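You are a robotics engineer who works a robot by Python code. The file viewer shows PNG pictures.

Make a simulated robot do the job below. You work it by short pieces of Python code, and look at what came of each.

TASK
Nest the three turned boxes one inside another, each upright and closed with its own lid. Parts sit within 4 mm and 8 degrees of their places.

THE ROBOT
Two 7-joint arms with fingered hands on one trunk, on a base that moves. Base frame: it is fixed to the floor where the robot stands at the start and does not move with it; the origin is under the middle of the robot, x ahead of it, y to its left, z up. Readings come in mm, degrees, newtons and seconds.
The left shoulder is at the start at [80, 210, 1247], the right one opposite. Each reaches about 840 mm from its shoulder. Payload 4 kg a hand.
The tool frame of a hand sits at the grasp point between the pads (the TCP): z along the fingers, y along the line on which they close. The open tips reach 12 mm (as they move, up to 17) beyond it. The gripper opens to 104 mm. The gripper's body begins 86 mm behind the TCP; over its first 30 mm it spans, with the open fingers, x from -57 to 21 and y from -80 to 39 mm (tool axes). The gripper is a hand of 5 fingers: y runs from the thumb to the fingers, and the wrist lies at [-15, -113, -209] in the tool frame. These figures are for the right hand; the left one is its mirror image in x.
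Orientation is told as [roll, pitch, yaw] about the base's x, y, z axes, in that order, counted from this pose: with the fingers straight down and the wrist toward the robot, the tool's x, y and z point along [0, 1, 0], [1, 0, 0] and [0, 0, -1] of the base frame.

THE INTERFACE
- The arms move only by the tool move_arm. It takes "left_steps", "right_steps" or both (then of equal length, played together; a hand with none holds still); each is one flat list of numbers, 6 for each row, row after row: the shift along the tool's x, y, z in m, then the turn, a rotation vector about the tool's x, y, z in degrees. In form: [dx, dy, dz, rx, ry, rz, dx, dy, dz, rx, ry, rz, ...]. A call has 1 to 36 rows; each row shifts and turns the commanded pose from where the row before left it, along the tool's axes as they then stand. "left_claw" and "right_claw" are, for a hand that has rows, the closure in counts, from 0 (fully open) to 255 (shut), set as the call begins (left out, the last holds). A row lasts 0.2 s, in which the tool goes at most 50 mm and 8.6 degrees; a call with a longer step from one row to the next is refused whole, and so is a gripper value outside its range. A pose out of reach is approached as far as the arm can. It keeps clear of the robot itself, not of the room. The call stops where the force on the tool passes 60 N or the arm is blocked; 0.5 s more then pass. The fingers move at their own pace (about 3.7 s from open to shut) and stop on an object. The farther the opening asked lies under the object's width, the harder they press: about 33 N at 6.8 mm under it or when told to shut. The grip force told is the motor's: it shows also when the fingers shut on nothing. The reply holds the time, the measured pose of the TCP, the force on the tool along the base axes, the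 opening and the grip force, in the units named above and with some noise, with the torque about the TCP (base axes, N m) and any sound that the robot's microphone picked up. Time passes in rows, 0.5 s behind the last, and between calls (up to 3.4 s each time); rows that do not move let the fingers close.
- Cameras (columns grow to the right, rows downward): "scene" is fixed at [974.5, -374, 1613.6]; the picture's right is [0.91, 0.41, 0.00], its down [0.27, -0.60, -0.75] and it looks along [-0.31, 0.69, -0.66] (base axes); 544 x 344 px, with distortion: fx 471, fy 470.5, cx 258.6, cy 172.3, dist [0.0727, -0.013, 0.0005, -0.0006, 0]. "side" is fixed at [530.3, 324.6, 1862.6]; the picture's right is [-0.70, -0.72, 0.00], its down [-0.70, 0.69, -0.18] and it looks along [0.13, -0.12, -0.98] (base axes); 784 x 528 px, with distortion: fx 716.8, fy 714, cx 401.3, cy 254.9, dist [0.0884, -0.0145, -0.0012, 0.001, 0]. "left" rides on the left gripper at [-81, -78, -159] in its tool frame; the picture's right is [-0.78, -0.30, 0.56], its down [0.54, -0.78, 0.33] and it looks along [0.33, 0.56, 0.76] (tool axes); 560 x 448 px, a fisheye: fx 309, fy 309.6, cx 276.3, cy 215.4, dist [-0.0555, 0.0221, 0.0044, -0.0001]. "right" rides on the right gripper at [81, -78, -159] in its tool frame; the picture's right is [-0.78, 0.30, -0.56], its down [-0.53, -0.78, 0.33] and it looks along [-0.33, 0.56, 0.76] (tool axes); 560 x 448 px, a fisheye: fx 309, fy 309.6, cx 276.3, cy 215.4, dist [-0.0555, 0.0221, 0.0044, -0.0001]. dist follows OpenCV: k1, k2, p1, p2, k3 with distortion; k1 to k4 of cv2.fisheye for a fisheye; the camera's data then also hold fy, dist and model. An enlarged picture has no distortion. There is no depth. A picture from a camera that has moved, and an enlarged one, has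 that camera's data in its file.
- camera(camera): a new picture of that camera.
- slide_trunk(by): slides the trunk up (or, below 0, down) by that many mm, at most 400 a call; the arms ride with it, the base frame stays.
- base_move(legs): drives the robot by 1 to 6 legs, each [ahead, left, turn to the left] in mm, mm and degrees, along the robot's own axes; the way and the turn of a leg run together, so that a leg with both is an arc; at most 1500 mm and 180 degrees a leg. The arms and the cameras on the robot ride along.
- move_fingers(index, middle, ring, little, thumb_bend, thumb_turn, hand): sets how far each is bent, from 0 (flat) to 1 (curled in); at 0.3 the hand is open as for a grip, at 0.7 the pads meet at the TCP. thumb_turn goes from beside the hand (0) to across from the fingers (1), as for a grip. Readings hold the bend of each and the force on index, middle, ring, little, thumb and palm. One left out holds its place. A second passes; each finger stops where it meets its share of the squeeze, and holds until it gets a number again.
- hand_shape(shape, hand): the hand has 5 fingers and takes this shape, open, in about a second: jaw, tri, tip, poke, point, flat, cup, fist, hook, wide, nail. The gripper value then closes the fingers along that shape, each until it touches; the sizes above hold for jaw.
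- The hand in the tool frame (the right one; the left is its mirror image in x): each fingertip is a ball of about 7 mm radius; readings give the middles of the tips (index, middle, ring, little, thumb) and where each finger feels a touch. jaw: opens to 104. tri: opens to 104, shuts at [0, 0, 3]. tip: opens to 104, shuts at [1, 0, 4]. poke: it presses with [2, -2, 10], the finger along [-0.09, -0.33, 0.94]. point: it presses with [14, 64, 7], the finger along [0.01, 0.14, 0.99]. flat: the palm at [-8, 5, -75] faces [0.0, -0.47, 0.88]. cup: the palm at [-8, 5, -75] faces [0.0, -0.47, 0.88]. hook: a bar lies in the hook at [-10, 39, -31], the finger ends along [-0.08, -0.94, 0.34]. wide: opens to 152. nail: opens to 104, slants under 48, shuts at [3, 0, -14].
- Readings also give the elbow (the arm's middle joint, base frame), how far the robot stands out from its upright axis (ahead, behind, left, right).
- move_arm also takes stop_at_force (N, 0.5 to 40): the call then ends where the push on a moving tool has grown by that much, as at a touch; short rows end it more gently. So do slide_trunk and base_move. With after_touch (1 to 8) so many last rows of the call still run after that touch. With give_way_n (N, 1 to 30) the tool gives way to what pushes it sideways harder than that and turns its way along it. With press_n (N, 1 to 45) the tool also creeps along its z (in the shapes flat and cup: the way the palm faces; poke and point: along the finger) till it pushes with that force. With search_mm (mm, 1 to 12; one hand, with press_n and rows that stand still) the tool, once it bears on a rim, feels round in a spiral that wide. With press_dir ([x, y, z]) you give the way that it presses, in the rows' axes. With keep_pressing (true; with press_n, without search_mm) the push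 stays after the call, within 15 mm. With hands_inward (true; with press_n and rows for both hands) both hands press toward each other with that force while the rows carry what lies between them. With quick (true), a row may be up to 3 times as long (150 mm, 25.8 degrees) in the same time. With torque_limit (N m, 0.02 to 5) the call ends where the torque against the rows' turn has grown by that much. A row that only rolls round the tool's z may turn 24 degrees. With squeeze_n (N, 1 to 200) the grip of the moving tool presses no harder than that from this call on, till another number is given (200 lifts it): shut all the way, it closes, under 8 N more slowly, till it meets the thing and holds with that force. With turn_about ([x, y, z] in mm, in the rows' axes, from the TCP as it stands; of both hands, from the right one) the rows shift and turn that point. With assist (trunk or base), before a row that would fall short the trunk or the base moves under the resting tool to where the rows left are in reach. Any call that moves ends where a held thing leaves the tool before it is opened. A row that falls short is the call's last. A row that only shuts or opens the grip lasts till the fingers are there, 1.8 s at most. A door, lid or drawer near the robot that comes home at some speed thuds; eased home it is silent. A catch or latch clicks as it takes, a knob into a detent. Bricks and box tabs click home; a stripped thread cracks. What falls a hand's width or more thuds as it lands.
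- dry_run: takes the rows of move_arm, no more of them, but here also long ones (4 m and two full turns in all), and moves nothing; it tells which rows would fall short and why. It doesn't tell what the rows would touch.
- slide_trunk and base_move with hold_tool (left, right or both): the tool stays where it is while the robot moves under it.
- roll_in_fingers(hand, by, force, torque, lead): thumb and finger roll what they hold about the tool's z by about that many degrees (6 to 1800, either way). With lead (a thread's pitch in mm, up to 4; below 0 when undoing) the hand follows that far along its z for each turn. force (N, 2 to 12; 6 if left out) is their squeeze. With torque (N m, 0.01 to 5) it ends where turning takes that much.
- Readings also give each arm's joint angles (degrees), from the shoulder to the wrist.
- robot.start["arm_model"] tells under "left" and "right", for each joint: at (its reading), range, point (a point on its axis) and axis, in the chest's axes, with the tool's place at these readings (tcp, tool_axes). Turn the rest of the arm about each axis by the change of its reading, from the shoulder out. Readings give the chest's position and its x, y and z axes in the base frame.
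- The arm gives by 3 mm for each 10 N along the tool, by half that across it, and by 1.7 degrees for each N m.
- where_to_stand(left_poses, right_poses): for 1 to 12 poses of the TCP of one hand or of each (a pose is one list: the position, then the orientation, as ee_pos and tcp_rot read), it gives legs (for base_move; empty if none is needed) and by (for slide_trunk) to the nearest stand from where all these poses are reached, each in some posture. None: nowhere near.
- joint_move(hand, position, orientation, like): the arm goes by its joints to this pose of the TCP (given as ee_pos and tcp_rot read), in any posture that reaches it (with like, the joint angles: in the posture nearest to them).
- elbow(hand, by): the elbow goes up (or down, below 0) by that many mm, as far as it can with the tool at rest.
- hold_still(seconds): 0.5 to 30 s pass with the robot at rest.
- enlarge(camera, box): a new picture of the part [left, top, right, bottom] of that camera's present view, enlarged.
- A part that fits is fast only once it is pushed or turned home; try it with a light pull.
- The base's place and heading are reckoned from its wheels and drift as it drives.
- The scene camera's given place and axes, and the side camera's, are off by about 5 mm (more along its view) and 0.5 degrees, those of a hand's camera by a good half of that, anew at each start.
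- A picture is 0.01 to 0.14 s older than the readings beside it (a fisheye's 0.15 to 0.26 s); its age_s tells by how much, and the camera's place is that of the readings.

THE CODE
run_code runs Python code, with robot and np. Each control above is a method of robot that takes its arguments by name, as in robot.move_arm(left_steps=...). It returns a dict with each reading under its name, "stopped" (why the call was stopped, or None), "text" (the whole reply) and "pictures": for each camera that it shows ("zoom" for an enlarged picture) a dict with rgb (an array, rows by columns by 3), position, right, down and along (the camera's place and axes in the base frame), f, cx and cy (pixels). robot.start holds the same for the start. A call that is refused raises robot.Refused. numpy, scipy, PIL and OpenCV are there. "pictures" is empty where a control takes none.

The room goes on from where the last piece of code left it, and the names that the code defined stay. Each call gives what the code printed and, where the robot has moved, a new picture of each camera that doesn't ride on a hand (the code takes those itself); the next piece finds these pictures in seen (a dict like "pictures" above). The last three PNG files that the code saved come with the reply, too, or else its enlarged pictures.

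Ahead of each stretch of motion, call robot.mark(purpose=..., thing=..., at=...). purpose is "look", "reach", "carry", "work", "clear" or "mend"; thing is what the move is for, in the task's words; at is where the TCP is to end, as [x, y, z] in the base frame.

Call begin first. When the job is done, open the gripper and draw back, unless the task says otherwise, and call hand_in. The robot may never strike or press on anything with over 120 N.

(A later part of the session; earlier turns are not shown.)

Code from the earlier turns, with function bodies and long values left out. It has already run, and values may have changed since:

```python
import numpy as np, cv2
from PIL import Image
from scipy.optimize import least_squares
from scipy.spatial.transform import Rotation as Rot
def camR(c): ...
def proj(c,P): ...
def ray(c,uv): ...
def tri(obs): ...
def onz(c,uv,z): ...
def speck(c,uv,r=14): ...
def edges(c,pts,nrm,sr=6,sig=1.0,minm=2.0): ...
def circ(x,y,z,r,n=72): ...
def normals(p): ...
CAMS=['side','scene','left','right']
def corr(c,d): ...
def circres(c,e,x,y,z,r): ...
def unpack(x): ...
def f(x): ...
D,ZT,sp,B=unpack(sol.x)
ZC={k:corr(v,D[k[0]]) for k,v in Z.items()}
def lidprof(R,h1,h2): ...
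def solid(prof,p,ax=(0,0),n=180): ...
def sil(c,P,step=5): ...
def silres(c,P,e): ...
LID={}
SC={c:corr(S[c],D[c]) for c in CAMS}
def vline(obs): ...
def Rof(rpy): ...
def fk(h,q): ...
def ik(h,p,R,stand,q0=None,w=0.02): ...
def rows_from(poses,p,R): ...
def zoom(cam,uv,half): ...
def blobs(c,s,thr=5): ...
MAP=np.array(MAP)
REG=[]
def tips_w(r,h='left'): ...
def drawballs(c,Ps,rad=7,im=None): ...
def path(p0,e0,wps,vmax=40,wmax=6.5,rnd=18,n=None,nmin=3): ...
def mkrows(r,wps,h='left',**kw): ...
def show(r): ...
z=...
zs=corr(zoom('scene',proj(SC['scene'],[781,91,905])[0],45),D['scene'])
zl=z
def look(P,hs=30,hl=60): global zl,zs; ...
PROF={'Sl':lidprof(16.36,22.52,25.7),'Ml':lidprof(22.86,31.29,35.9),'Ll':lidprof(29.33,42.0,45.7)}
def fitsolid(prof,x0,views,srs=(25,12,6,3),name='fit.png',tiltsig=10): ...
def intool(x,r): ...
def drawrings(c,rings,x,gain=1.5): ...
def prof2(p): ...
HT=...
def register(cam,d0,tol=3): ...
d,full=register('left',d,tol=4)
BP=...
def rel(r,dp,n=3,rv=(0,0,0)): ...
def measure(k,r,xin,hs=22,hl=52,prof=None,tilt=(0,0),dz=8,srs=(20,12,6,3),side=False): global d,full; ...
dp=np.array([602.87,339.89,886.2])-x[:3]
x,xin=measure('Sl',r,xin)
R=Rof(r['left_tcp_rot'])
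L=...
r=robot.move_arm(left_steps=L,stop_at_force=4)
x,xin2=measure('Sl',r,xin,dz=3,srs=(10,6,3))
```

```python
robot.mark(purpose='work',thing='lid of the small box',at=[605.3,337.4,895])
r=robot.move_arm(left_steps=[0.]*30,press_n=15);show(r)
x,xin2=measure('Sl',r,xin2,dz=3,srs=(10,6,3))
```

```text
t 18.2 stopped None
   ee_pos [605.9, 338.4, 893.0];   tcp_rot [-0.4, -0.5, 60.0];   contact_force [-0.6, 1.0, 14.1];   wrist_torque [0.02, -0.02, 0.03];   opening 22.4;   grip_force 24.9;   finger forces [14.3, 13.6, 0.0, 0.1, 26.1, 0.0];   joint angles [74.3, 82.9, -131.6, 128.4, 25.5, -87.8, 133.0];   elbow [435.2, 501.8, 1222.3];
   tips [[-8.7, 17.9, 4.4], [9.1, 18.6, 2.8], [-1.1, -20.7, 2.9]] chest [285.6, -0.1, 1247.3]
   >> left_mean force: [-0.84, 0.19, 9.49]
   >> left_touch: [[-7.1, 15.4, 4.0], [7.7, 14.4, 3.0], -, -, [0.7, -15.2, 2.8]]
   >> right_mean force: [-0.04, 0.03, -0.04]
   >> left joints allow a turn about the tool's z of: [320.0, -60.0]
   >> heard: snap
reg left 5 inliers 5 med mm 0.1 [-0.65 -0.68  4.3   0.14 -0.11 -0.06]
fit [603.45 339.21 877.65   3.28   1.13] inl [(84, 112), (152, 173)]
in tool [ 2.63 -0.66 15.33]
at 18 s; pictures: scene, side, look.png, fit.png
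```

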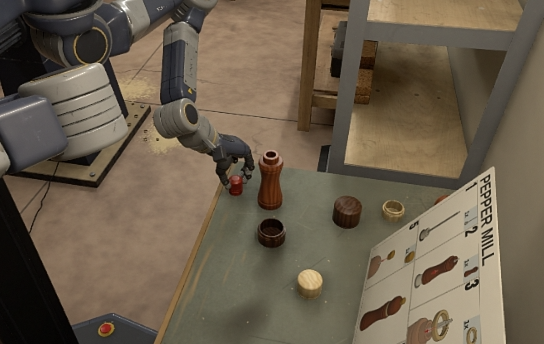

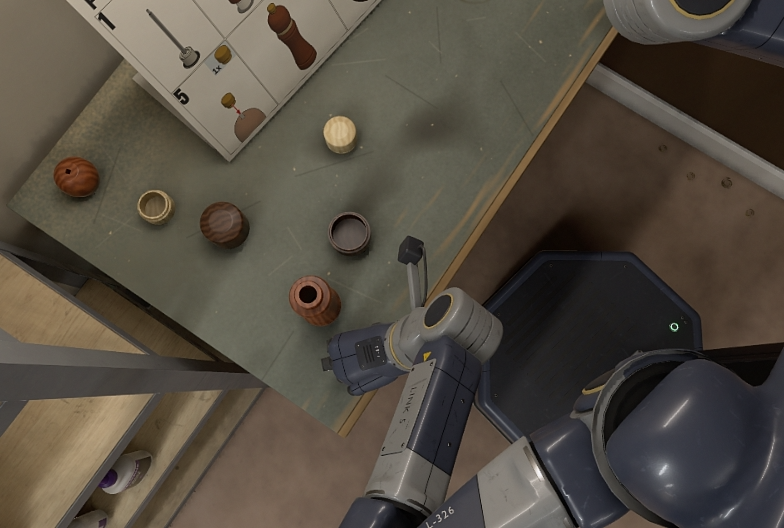

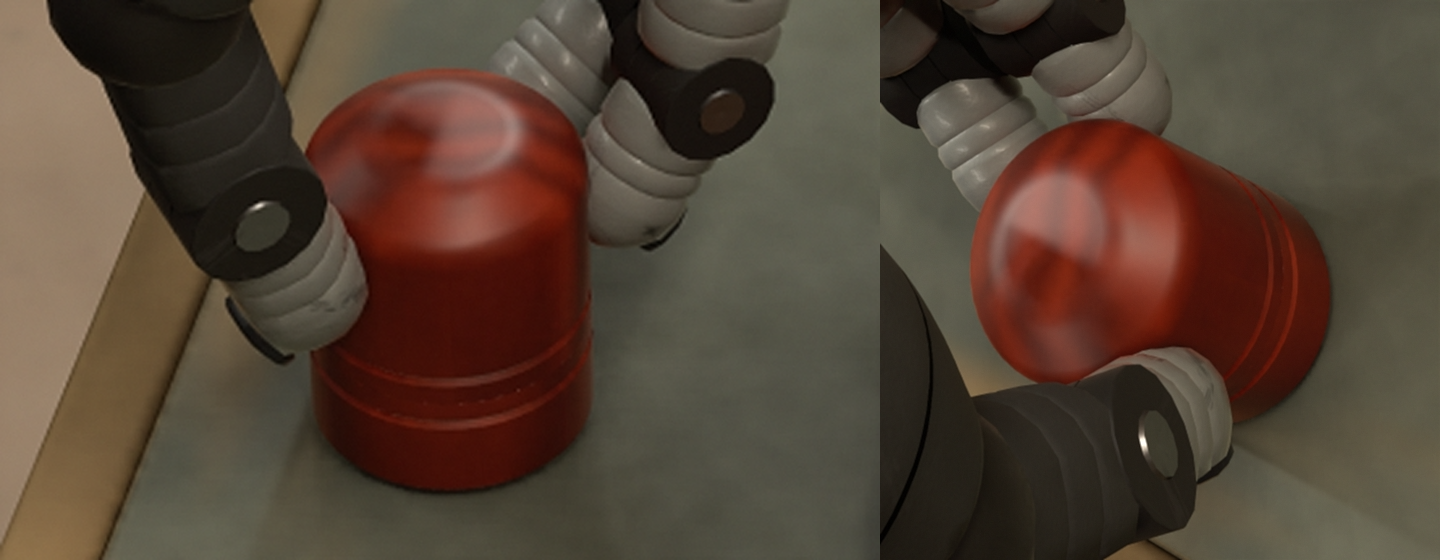

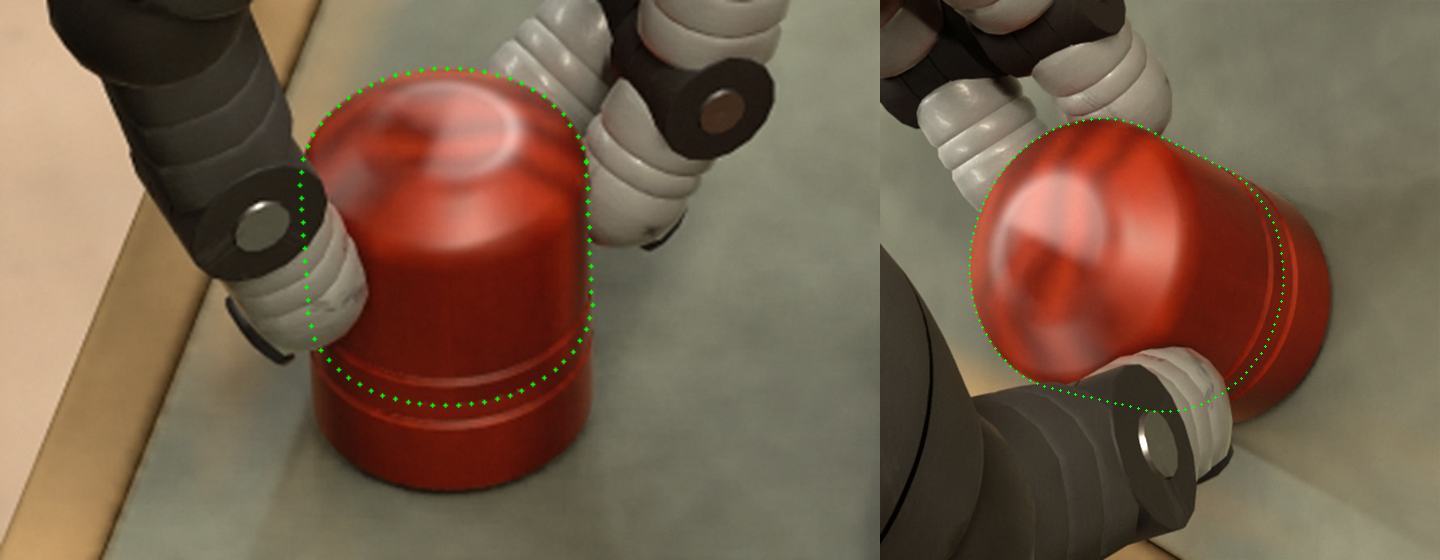

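```python
PROF['S']=[(15.4,0),(16.35,1)]+[(a,b+14.9) for a,b in PROF['Sl'][2:]]
PROF['M']=[(21.9,0),(22.9,1)]+[(a,b+21) for a,b in PROF['Ml'][2:]]
PROF['L']=[(28.3,0),(29.3,1)]+[(a,b+26) for a,b in PROF['Ll'][2:]]
robot.mark(purpose='work',thing='lid of the small box',at=[603,338,908])
r=robot.move_arm(left_steps=rel(r,[-2,0,17],3));show(r)
x,xin=measure('S',r,xin2+[0,0,15.5],dz=17,srs=(14,8,5,3))
```

```text
t 19.2 stopped None
   ee_pos [603.8, 337.1, 905.3];   tcp_rot [-0.3, -0.2, 60.0];   contact_force [-0.1, -0.1, 0.4];   wrist_torque [0.01, 0.02, -0.02];   opening 22.1;   grip_force 25.0;   finger forces [13.9, 11.7, 0.0, 0.1, 24.9, 0.0];   joint angles [75.1, 84.4, -129.4, 130.4, 27.7, -88.7, 131.9];   elbow [428.8, 502.0, 1230.3];
   tips [[-8.7, 17.9, 4.4], [8.1, 17.7, 2.7], [-1.1, -20.7, 2.9]] chest [286.8, 1.6, 1248.1]
   >> left_touch: [[-6.5, 15.3, 4.1], [8.6, 14.9, 3.1], -, -, [-1.0, -15.8, 2.4]]
   >> left joints allow a turn about the tool's z of: [50.0, -60.0]
reg left 5 inliers 5 med mm 0.07 [ 0.38  0.85  4.6   0.08 -0.12  0.02]
fit [600.85 338.23 873.3    2.19   1.7 ] inl [(87, 157), (193, 217)]
in tool [ 3.29 -0.61 31.98]
at 19 s; pictures: scene, side, look.png, fit.png
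```

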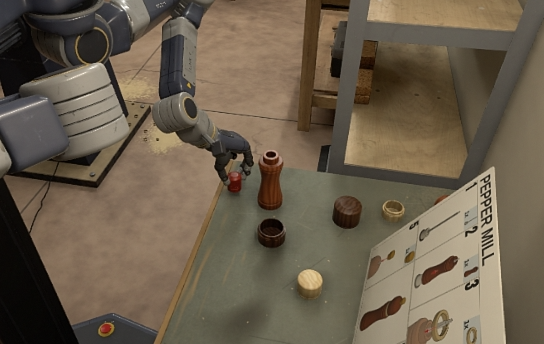

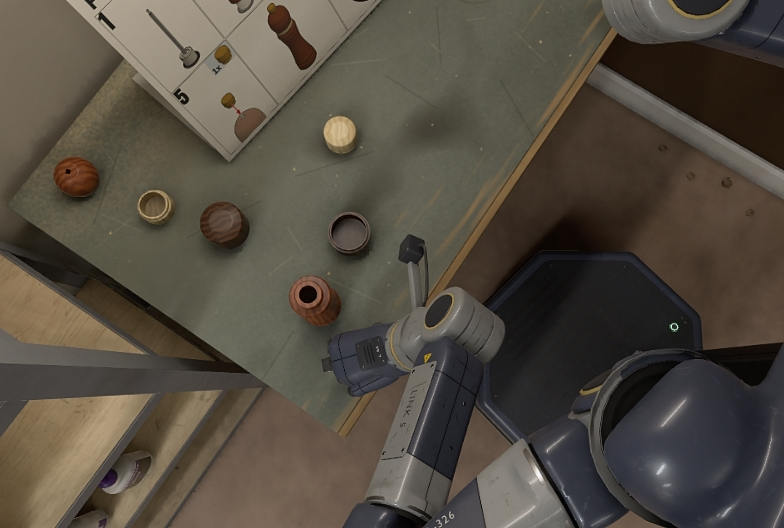

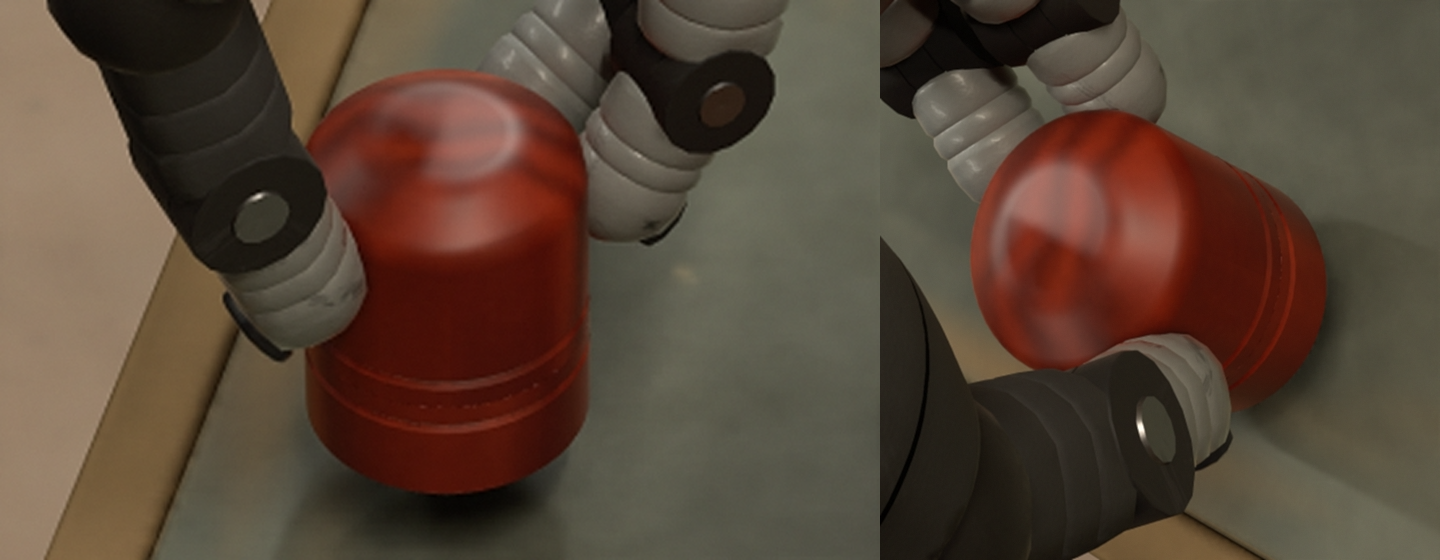

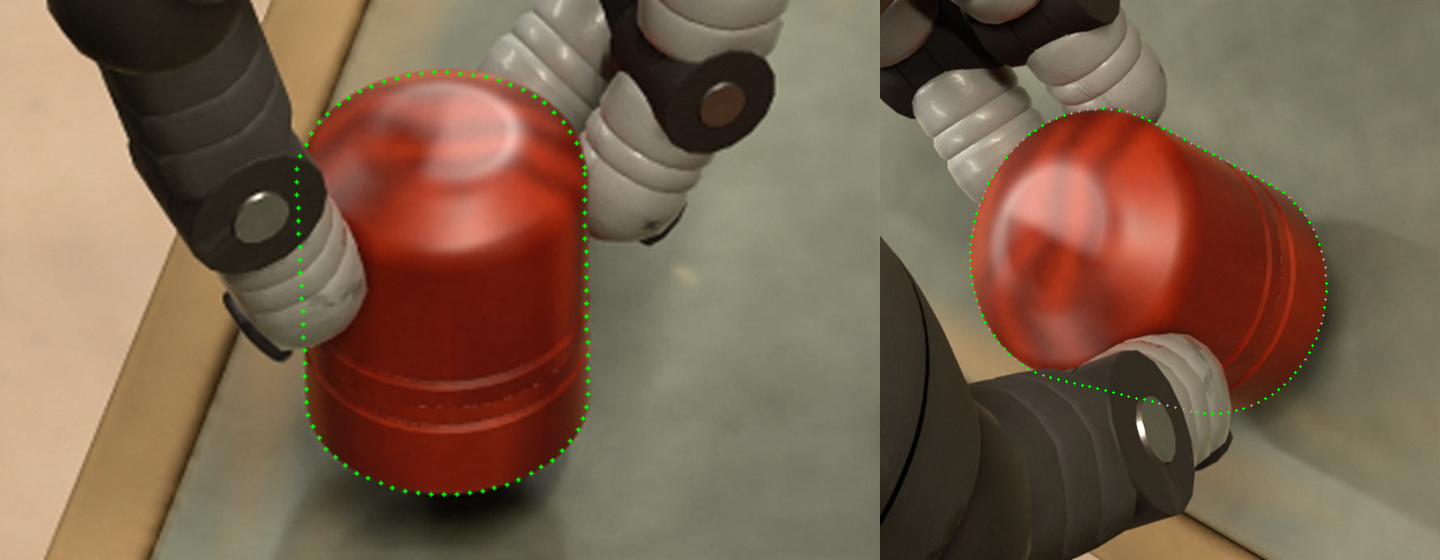

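```python
tgt=[952,409,932]
L=mkrows(r,[([603,338,1030],58),([640,345,1075],52),([800,380,1075],28),([952,409,985],6),(tgt,5)],rnd=20)
dr=robot.dry_run(left_steps=L)['text'];print(len(L)//6,dr)
if dr.startswith('every row'):
    robot.mark(purpose='carry',thing='small box',at=tgt)
    r=robot.move_arm(left_steps=L);show(r)
    x,xin=measure('S',r,np.array([0.5,-1,31.5]),dz=8,hs=28,hl=62,srs=(30,20,12,8,5,3))
```

```text
18 every row is in reach
left fingertips at the last pose, as now bent (base frame): [[970.0, 402.0, 928.0], [969.0, 420.0, 929.0], [945.0, 434.0, 998.0], [943.0, 446.0, 1003.0], [931.0, 407.0, 929.0]]
t 23.3 stopped None
   ee_pos [952.7, 410.8, 931.5];   tcp_rot [0.0, 0.1, 5.0];   contact_force [0.2, 0.4, -0.2];   wrist_torque [-0.02, 0.02, -0.02];   opening 21.9;   grip_force 24.6;   finger forces [13.2, 13.2, 0.1, 0.0, 25.0, 0.0];   joint angles [50.1, 78.6, -93.1, 51.7, 76.2, -44.0, 11.0];   elbow [534.9, 447.0, 1186.7];
   tips [[-8.7, 17.9, 4.4], [7.6, 19.2, 4.6], [-0.5, -20.8, 3.1]] chest [287.4, 1.6, 1247.2]
   >> left_touch: [[-7.3, 13.7, 3.4], [6.5, 14.6, 3.8], -, -, [1.0, -16.5, 2.8]]
   >> left joints allow a turn about the tool's z of: [50.0, -90.0]
reg left 2 inliers 2 med mm 0.08 [ 0.95  2.87  2.3   0.15 -0.02  0.1 ]
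fit [948.2  413.17 898.97   0.65   0.33] inl [(61, 145), (155, 181)]
in tool [ 2.75 -4.22 32.54]
at 23 s; pictures: scene, side, look.png, fit.png
```

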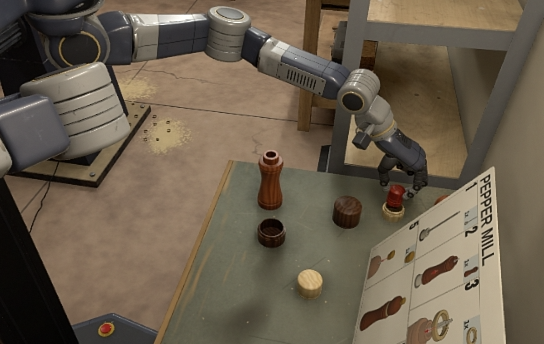

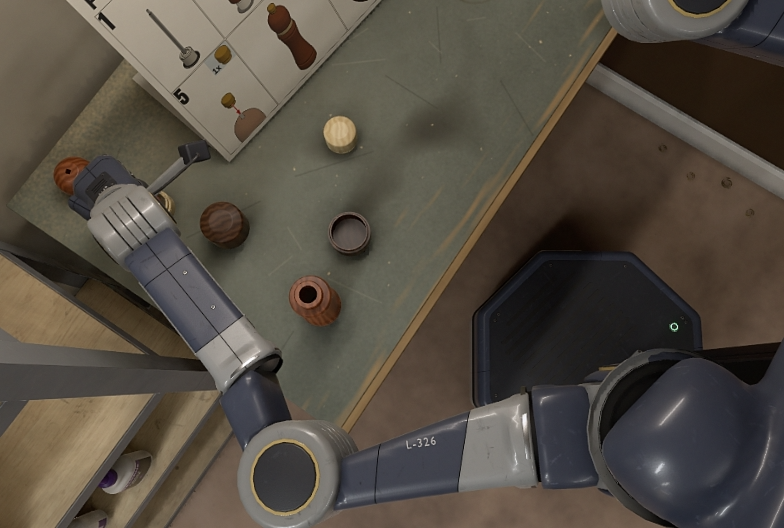

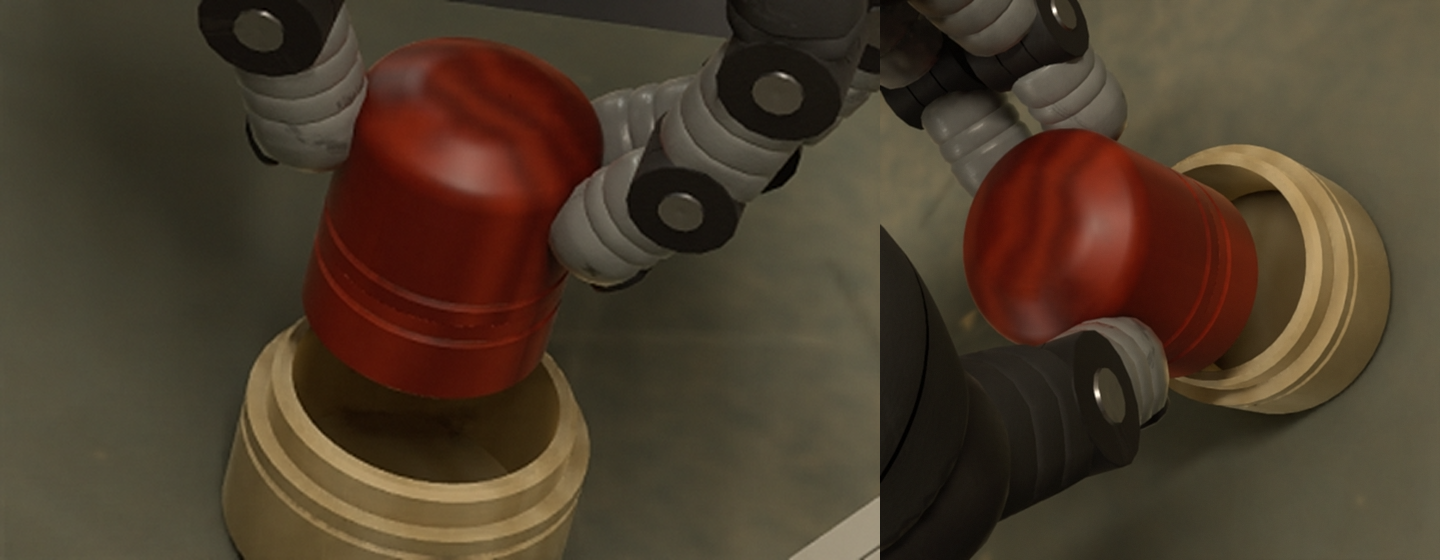

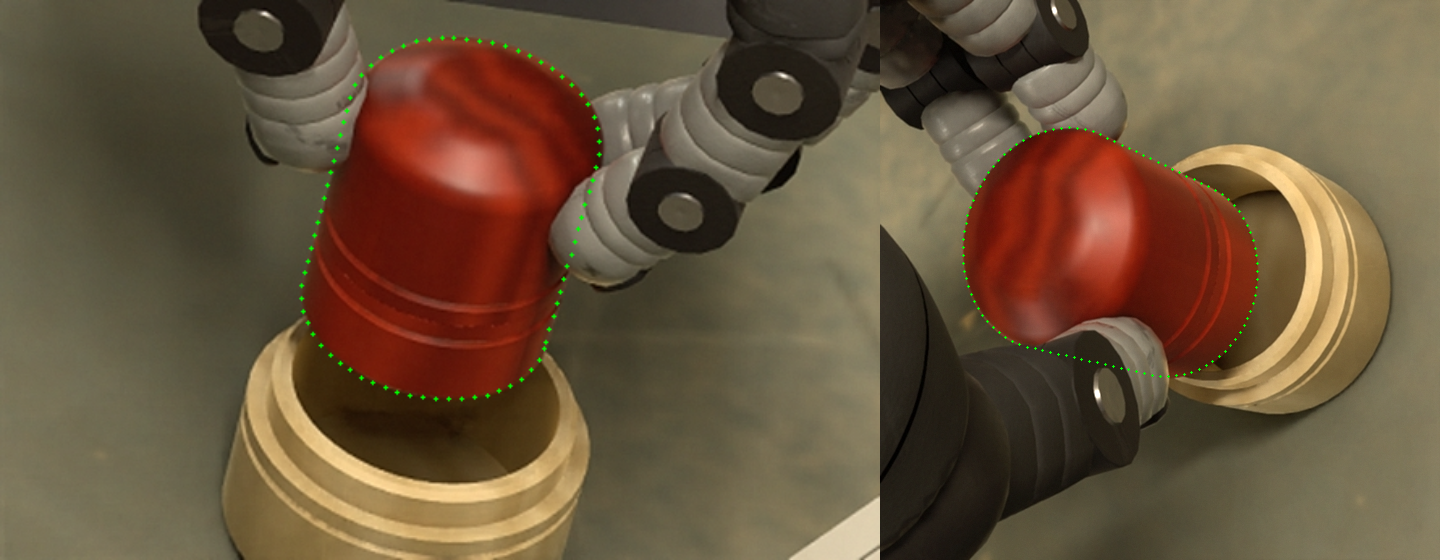

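```python
def refine_on_base(k,bxy,xheld=None,prof=None):
    # shift the hand camera so that base k fits its picture
    global zl
    _,_,zt,ri=B[k];Pb=solid(BP[k],[bxy[0],bxy[1],ZT]);dd=np.zeros(6)
    for sr in (12,6,3):
        c=corr(zl,dd);p=proj(c,circ(bxy[0],bxy[1],zt,ri,120));e1,ok1,_=edges(c,p,normals(p),min(sr,7))
        q,n=sil(c,Pb,5);e2,ok2,_=edges(c,q,n,sr)
        if xheld is not None:
            H=solid(prof,xheld[:3],xheld[3:5]);ok1&=silres(zl,H,p)>8;ok2&=silres(zl,H,q)>8
        g=lambda y:np.r_[circres(corr(zl,np.r_[y,0,0,0]),e1[ok1],bxy[0],bxy[1],zt,ri) if ok1.any() else [],silres(corr(zl,np.r_[y,0,0,0]),Pb,e2[ok2]),y/1.0]
        dd[:3]=least_squares(g,dd[:3],loss='cauchy',f_scale=0.6).x
    c=corr(zl,dd);print('cam shift from base',c['position']-zl['position'],ok1.sum(),ok2.sum());zl=c
refine_on_base('Mb',B['Mb'][:2],x,PROF['S'])
x=fitsolid(PROF['S'],x,[zs,zl],srs=(8,5,3),tiltsig=30);xin=intool(x,r);print(xin)
Image.fromarray(np.hstack([drawrings(c,[(22.9,1),(22.9,21),(17.9,27)],np.r_[B['Mb'][:2],ZT,0,0]) for c in (zs,zl)])).save('cmp.png')
```

```text
cam shift from base [ 0.44 -0.06 -0.23] 64 118
fit [948.41 412.88 899.45   1.09  -0.05] inl [(84, 139), (152, 180)]
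[ 2.45 -4.04 32.06]
at 23 s; pictures: fit.png, cmp.png
```

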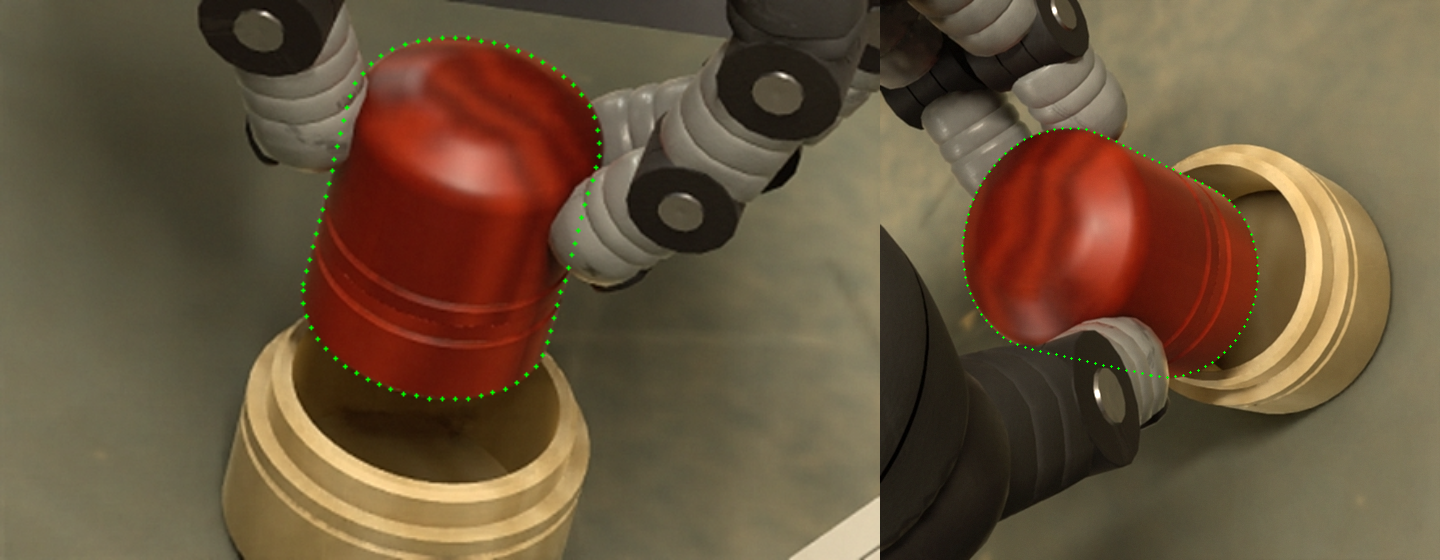

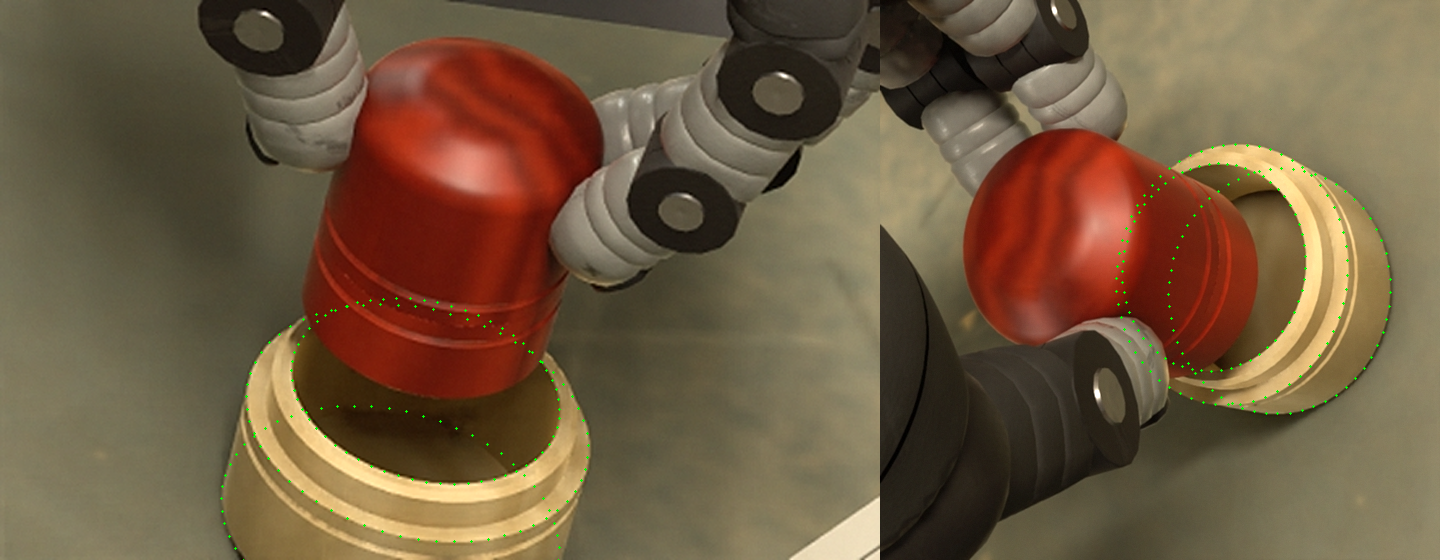

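```python
dp=np.array([951.04,409.69,892.3])-x[:3]
robot.mark(purpose='carry',thing='small box',at=list(np.array(r['left_ee_pos'])+dp))
r=robot.move_arm(left_steps=rel(r,dp,3));show(r)
x,xin=measure('S',r,xin,dz=10,hs=28,hl=62,srs=(14,8,5,3))
refine_on_base('Mb',B['Mb'][:2],x,PROF['S'])
x=fitsolid(PROF['S'],x,[zs,zl],srs=(8,5,3),tiltsig=30);xin=intool(x,r);print(xin,x[:3]-B['Mb'][:3])
```

```text
t 24.7 stopped None
   ee_pos [953.9, 407.8, 923.7];   tcp_rot [0.0, 0.1, 5.0];   contact_force [-0.6, 0.8, -0.4];   wrist_torque [0.03, 0.01, 0.02];   opening 21.9;   grip_force 24.6;   finger forces [14.1, 12.1, 0.0, 0.1, 24.6, 0.0];   joint angles [49.1, 77.9, -93.1, 50.6, 75.7, -43.3, 11.1];   elbow [543.5, 441.3, 1185.2];
   tips [[-8.7, 17.9, 4.4], [7.6, 19.2, 4.6], [-1.1, -20.6, 3.1]] chest [287.5, 1.6, 1247.2]
   >> left_touch: [[-6.8, 14.7, 4.4], [7.6, 15.5, 3.3], -, -, [0.3, -15.8, 2.0]]
   >> left joints allow a turn about the tool's z of: [40.0, -90.0]
reg left 3 inliers 3 med mm 0.06 [-0.23  2.69  2.98  0.06  0.03  0.09]
fit [951.25 410.45 892.01   0.37   0.78] inl [(130, 148), (160, 185)]
in tool [ 2.87 -2.35 31.69]
cam shift from base [ 0.03 -0.09 -0.15] 57 110
fit [951.24 410.29 892.1    0.46   0.61] inl [(122, 146), (164, 182)]
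[ 2.72 -2.38 31.6 ] [0.19 0.6  2.45]
at 25 s; pictures: scene, side, look.png, fit.png
```

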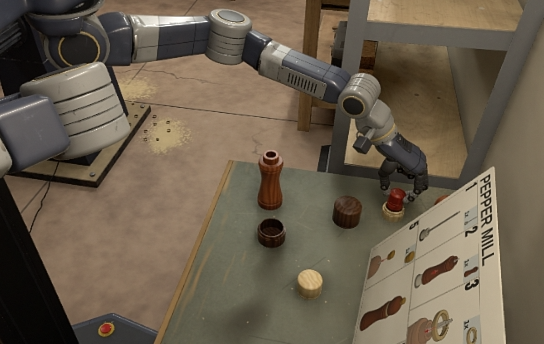

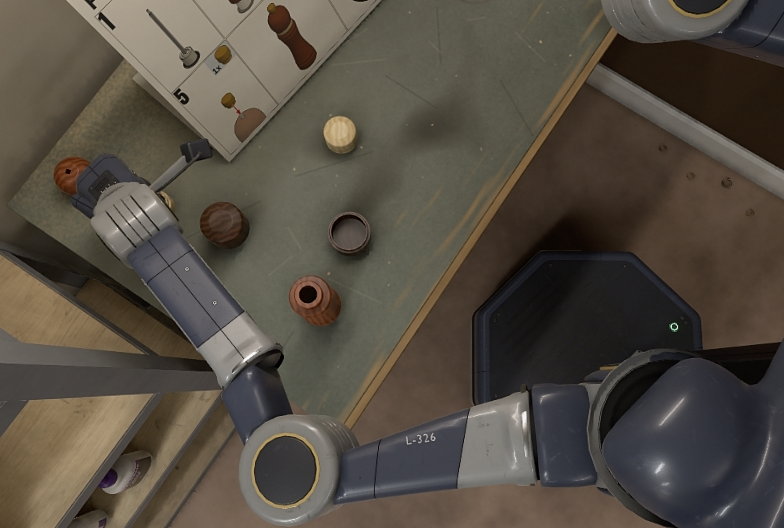

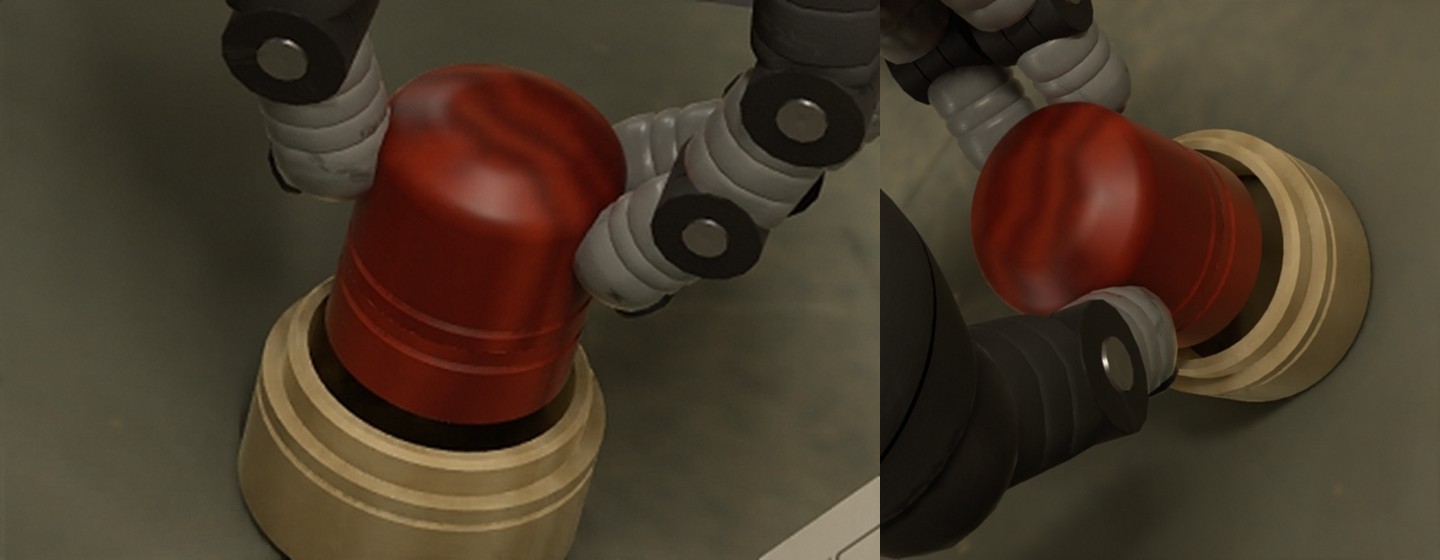

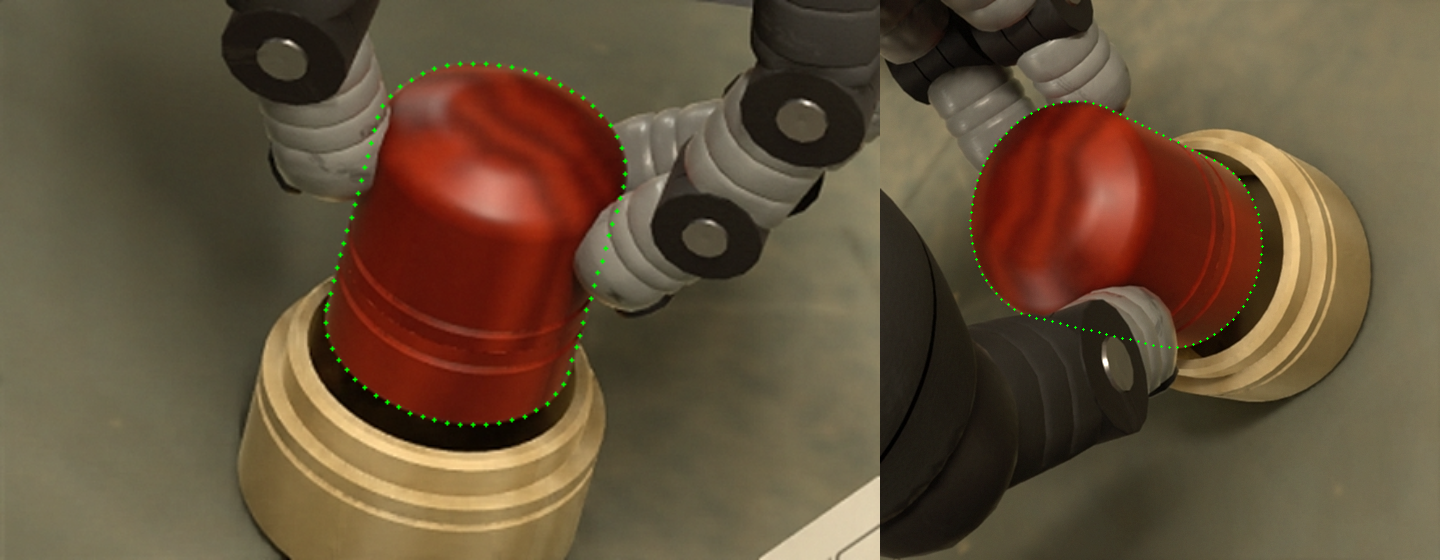

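```python
robot.mark(purpose='carry',thing='small box',at=[953.8,407.5,899])
r=robot.move_arm(left_steps=rel(r,[-0.1,-0.4,-25.5],9),stop_at_force=3);show(r)
full=robot.camera(camera='left')['pictures']['left'];look([951,410,888],28,62)
```

```text
t 26.8 stopped None
   ee_pos [954.9, 405.9, 900.8];   tcp_rot [0.0, 0.0, 5.0];   contact_force [-0.1, 1.7, 0.9];   wrist_torque [0.03, -0.03, 0.02];   opening 21.9;   grip_force 24.8;   finger forces [13.9, 12.3, 0.0, 0.0, 24.6, 0.0];   joint angles [48.3, 75.1, -93.3, 48.6, 74.4, -41.1, 10.4];   elbow [543.1, 440.5, 1173.8];
   tips [[-8.7, 17.9, 4.4], [7.6, 19.2, 4.6], [-1.1, -20.6, 3.1]] chest [287.5, 1.6, 1247.3]
   >> left_touch: [[-6.8, 14.9, 3.9], [6.8, 14.4, 2.7], -, -, [-0.6, -15.7, 3.5]]
   >> left joints allow a turn about the tool's z of: [40.0, -80.0]
at 27 s; pictures: scene, side, look.png
```

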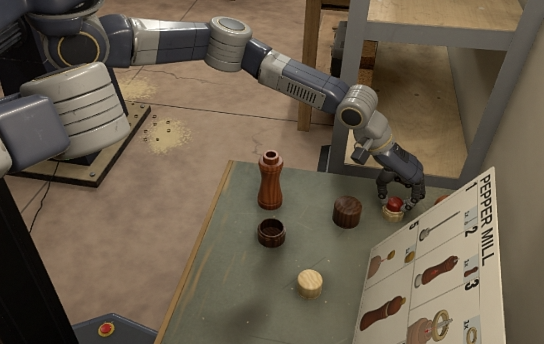

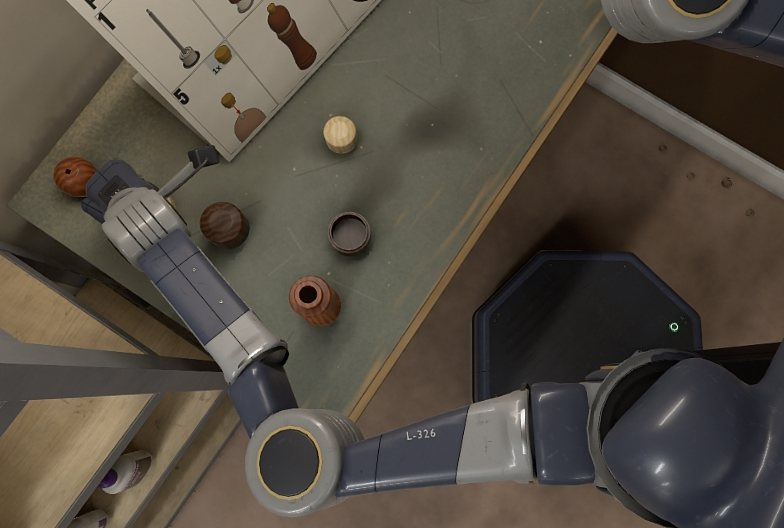

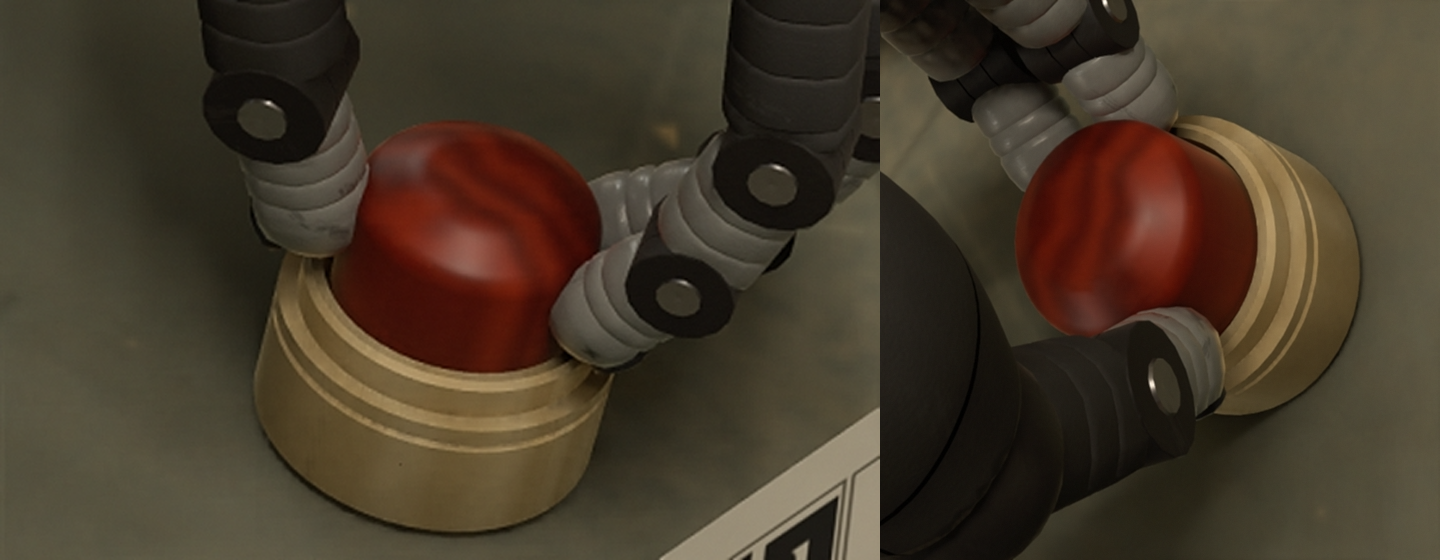

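```python
x,xin2=measure('S',r,xin,dz=18,hs=28,hl=62,srs=(10,6,3),prof=[(16.33,24)]+PROF['S'][2:])
xb=fitsolid(BP['Mb'],np.r_[B['Mb'][:2],ZT,0,0],[zs,zl],srs=(10,6,3),name='fitb.png')
```

```text
reg left 2 inliers 2 med mm 0.08 [-0.33  2.33  1.72  0.09  0.    0.25]
fit [951.53 409.55 867.37   0.22  -0.28] inl [(53, 71), (84, 117)]
in tool [ 3.93 -3.04 33.43]
fit [950.7  409.53 862.44  -1.47   0.99] inl [(87, 151), (138, 166)]
at 27 s; pictures: look.png, fit.png, fitb.png
```

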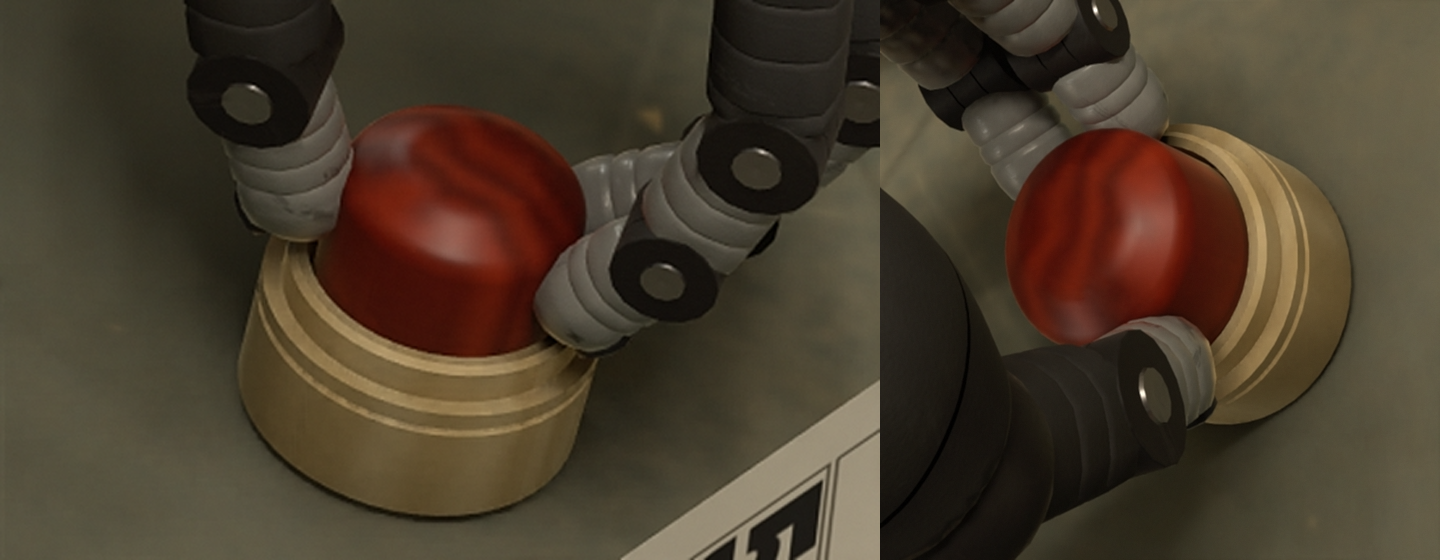

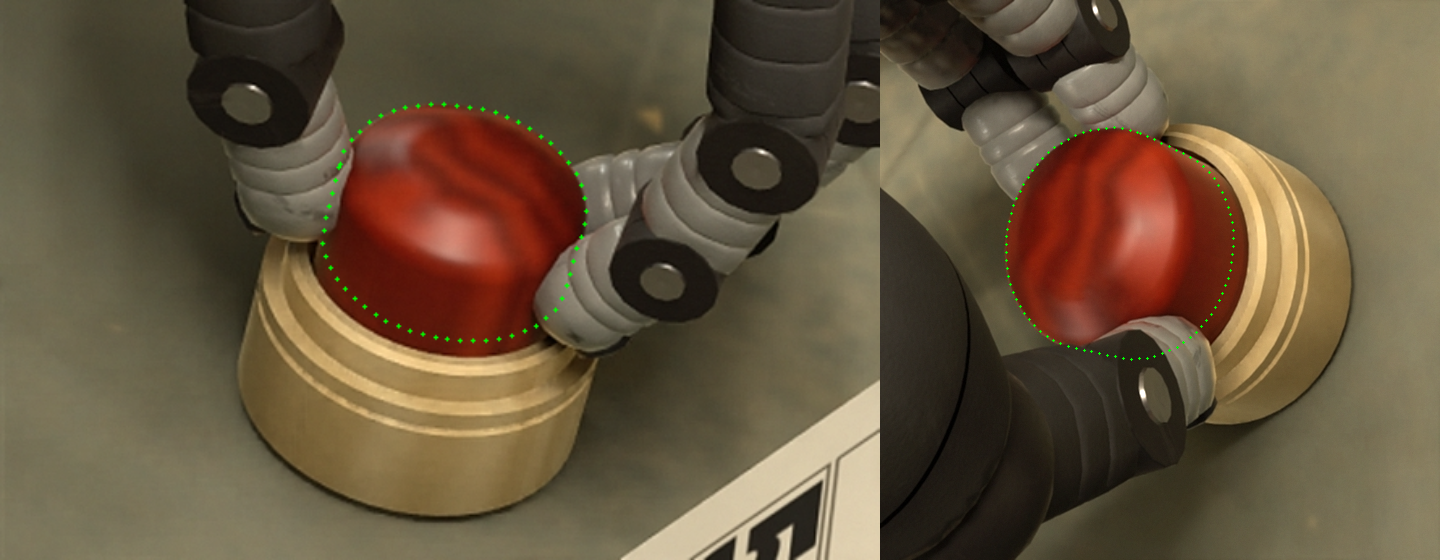

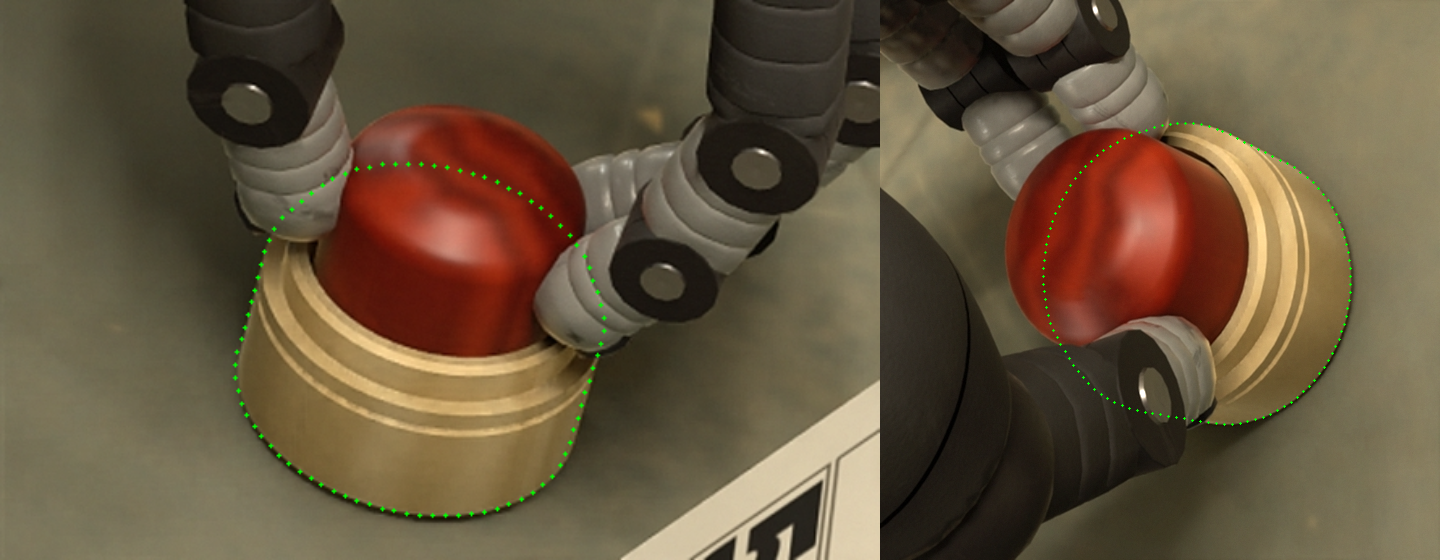

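```python
robot.mark(purpose='clear',thing='small box',at=list(r['left_ee_pos']))
r=robot.move_arm(left_steps=[0.]*6,left_claw=150);show(r)
tgt=[849.5,150.2,915]
L=mkrows(r,[([954.5,406,958],5),([870,330,975],6),([849.5,150.2,965],8),(tgt,8)],rnd=16)
dr=robot.dry_run(left_steps=L)['text'];print(len(L)//6,dr)
if dr.startswith('every row') and r['left_opening']>37:
    robot.mark(purpose='reach',thing='lid of the middle box',at=tgt)
    r=robot.move_arm(left_steps=L,left_claw=100);show(r)
    d,full=register('left',d,tol=4);REG.append((d,full,r));tw=tips_w(r);look([848,151,895],42,90)
    Image.fromarray(np.hstack([cv2.resize(drawballs(zs,tw[[0,1,4]]),(880,560)),drawballs(zl,tw[[0,1,4]])])).save('look.png')
    for dd,ff,rr in REG: print(np.round(rr['left_ee_pos']),corr(ff,dd)['position']+(camR(ff)@(np.array(rr['left_ee_pos'])-ff['position']))@camR(corr(ff,dd))-rr['left_ee_pos'])
    za=corr(zoom('side',proj(SC['side'],[951,410,885])[0],48),D['side']);zb_=corr(zoom('scene',proj(SC['scene'],[951,410,885])[0],30),D['scene'])
    Image.fromarray(np.hstack([drawrings(c,[(22.9,1),(22.9,21),(17.9,27)],np.r_[B['Mb'][:2],ZT,0,0],1.2) for c in (za,zb_)])).save('cmp.png')
```

```text
t 28.3 stopped None
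   ee_pos [954.6, 405.9, 900.4];   tcp_rot [0.0, 0.1, 5.0];   contact_force [-0.5, -0.6, 0.5];   wrist_torque [0.01, 0.0, 0.0];   opening 42.0;   grip_force 0.0;   finger forces [0.1, 0.1, 0.0, 0.0, 0.1, 0.0];   joint angles [48.3, 75.1, -93.3, 48.7, 74.4, -41.1, 10.4];   elbow [544.1, 438.5, 1170.3];
   tips [[-7.3, 28.5, 4.2], [7.7, 28.9, 4.5], [-0.3, -29.0, 3.7]] chest [287.5, 1.6, 1247.2]
   >> left_mean force: [0.03, 0.05, 0.6]
   >> right_mean force: [-0.19, -0.01, 0.11]
   >> left joints allow a turn about the tool's z of: [40.0, -80.0]
14 every row is in reach
left fingertips at the last pose, as now bent (base frame): [[879.0, 146.0, 909.0], [877.0, 162.0, 909.0], [840.0, 174.0, 970.0], [837.0, 186.0, 976.0], [821.0, 146.0, 910.0]]
t 32.0 stopped None
   ee_pos [850.9, 149.5, 913.5];   tcp_rot [-0.1, -0.1, 7.8];   contact_force [-0.3, -0.3, 0.1];   wrist_torque [0.0, -0.03, 0.03];   opening 61.5;   grip_force 0.0;   finger forces [0.0, 0.0, 0.0, 0.1, 0.0, 0.0];   joint angles [37.9, 76.7, -102.8, 91.0, 39.2, -64.7, 76.4];   elbow [583.0, 408.6, 1184.0];
   tips [[-8.7, 38.0, 4.7], [7.6, 38.5, 4.0], [0.4, -39.1, 3.3]] chest [288.1, 1.1, 1246.7]
   >> left joints allow a turn about the tool's z of: [40.0, -140.0]
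reg left 8 inliers 8 med mm 0.08 [ 1.21 -0.2   0.92  0.03  0.04 -0.01]
[ 673.  306. 1174.] [ 0.08 -0.77 -3.12]
[781.  90. 920.] [ 0.44  1.56 -2.37]
[780.  91. 881.] [ 1.12  0.56 -2.31]
[602. 338. 912.] [-0.9   1.08 -2.55]
[606. 341. 903.] [-1.36  2.3  -1.9 ]
[605. 337. 896.] [-0.56  2.06 -3.12]
[606. 338. 893.] [ 0.01  3.04 -2.95]
[604. 337. 905.] [-0.55  1.97 -4.28]
[953. 411. 932.] [-1.86  1.56 -3.39]
[954. 408. 924.] [-0.77  2.69 -3.05]
[955. 406. 901.] [-1.23  2.01 -2.03]
[851. 150. 914.] [ 0.35 -0.53 -1.25]
at 32 s; pictures: scene, side, look.png, cmp.png
```

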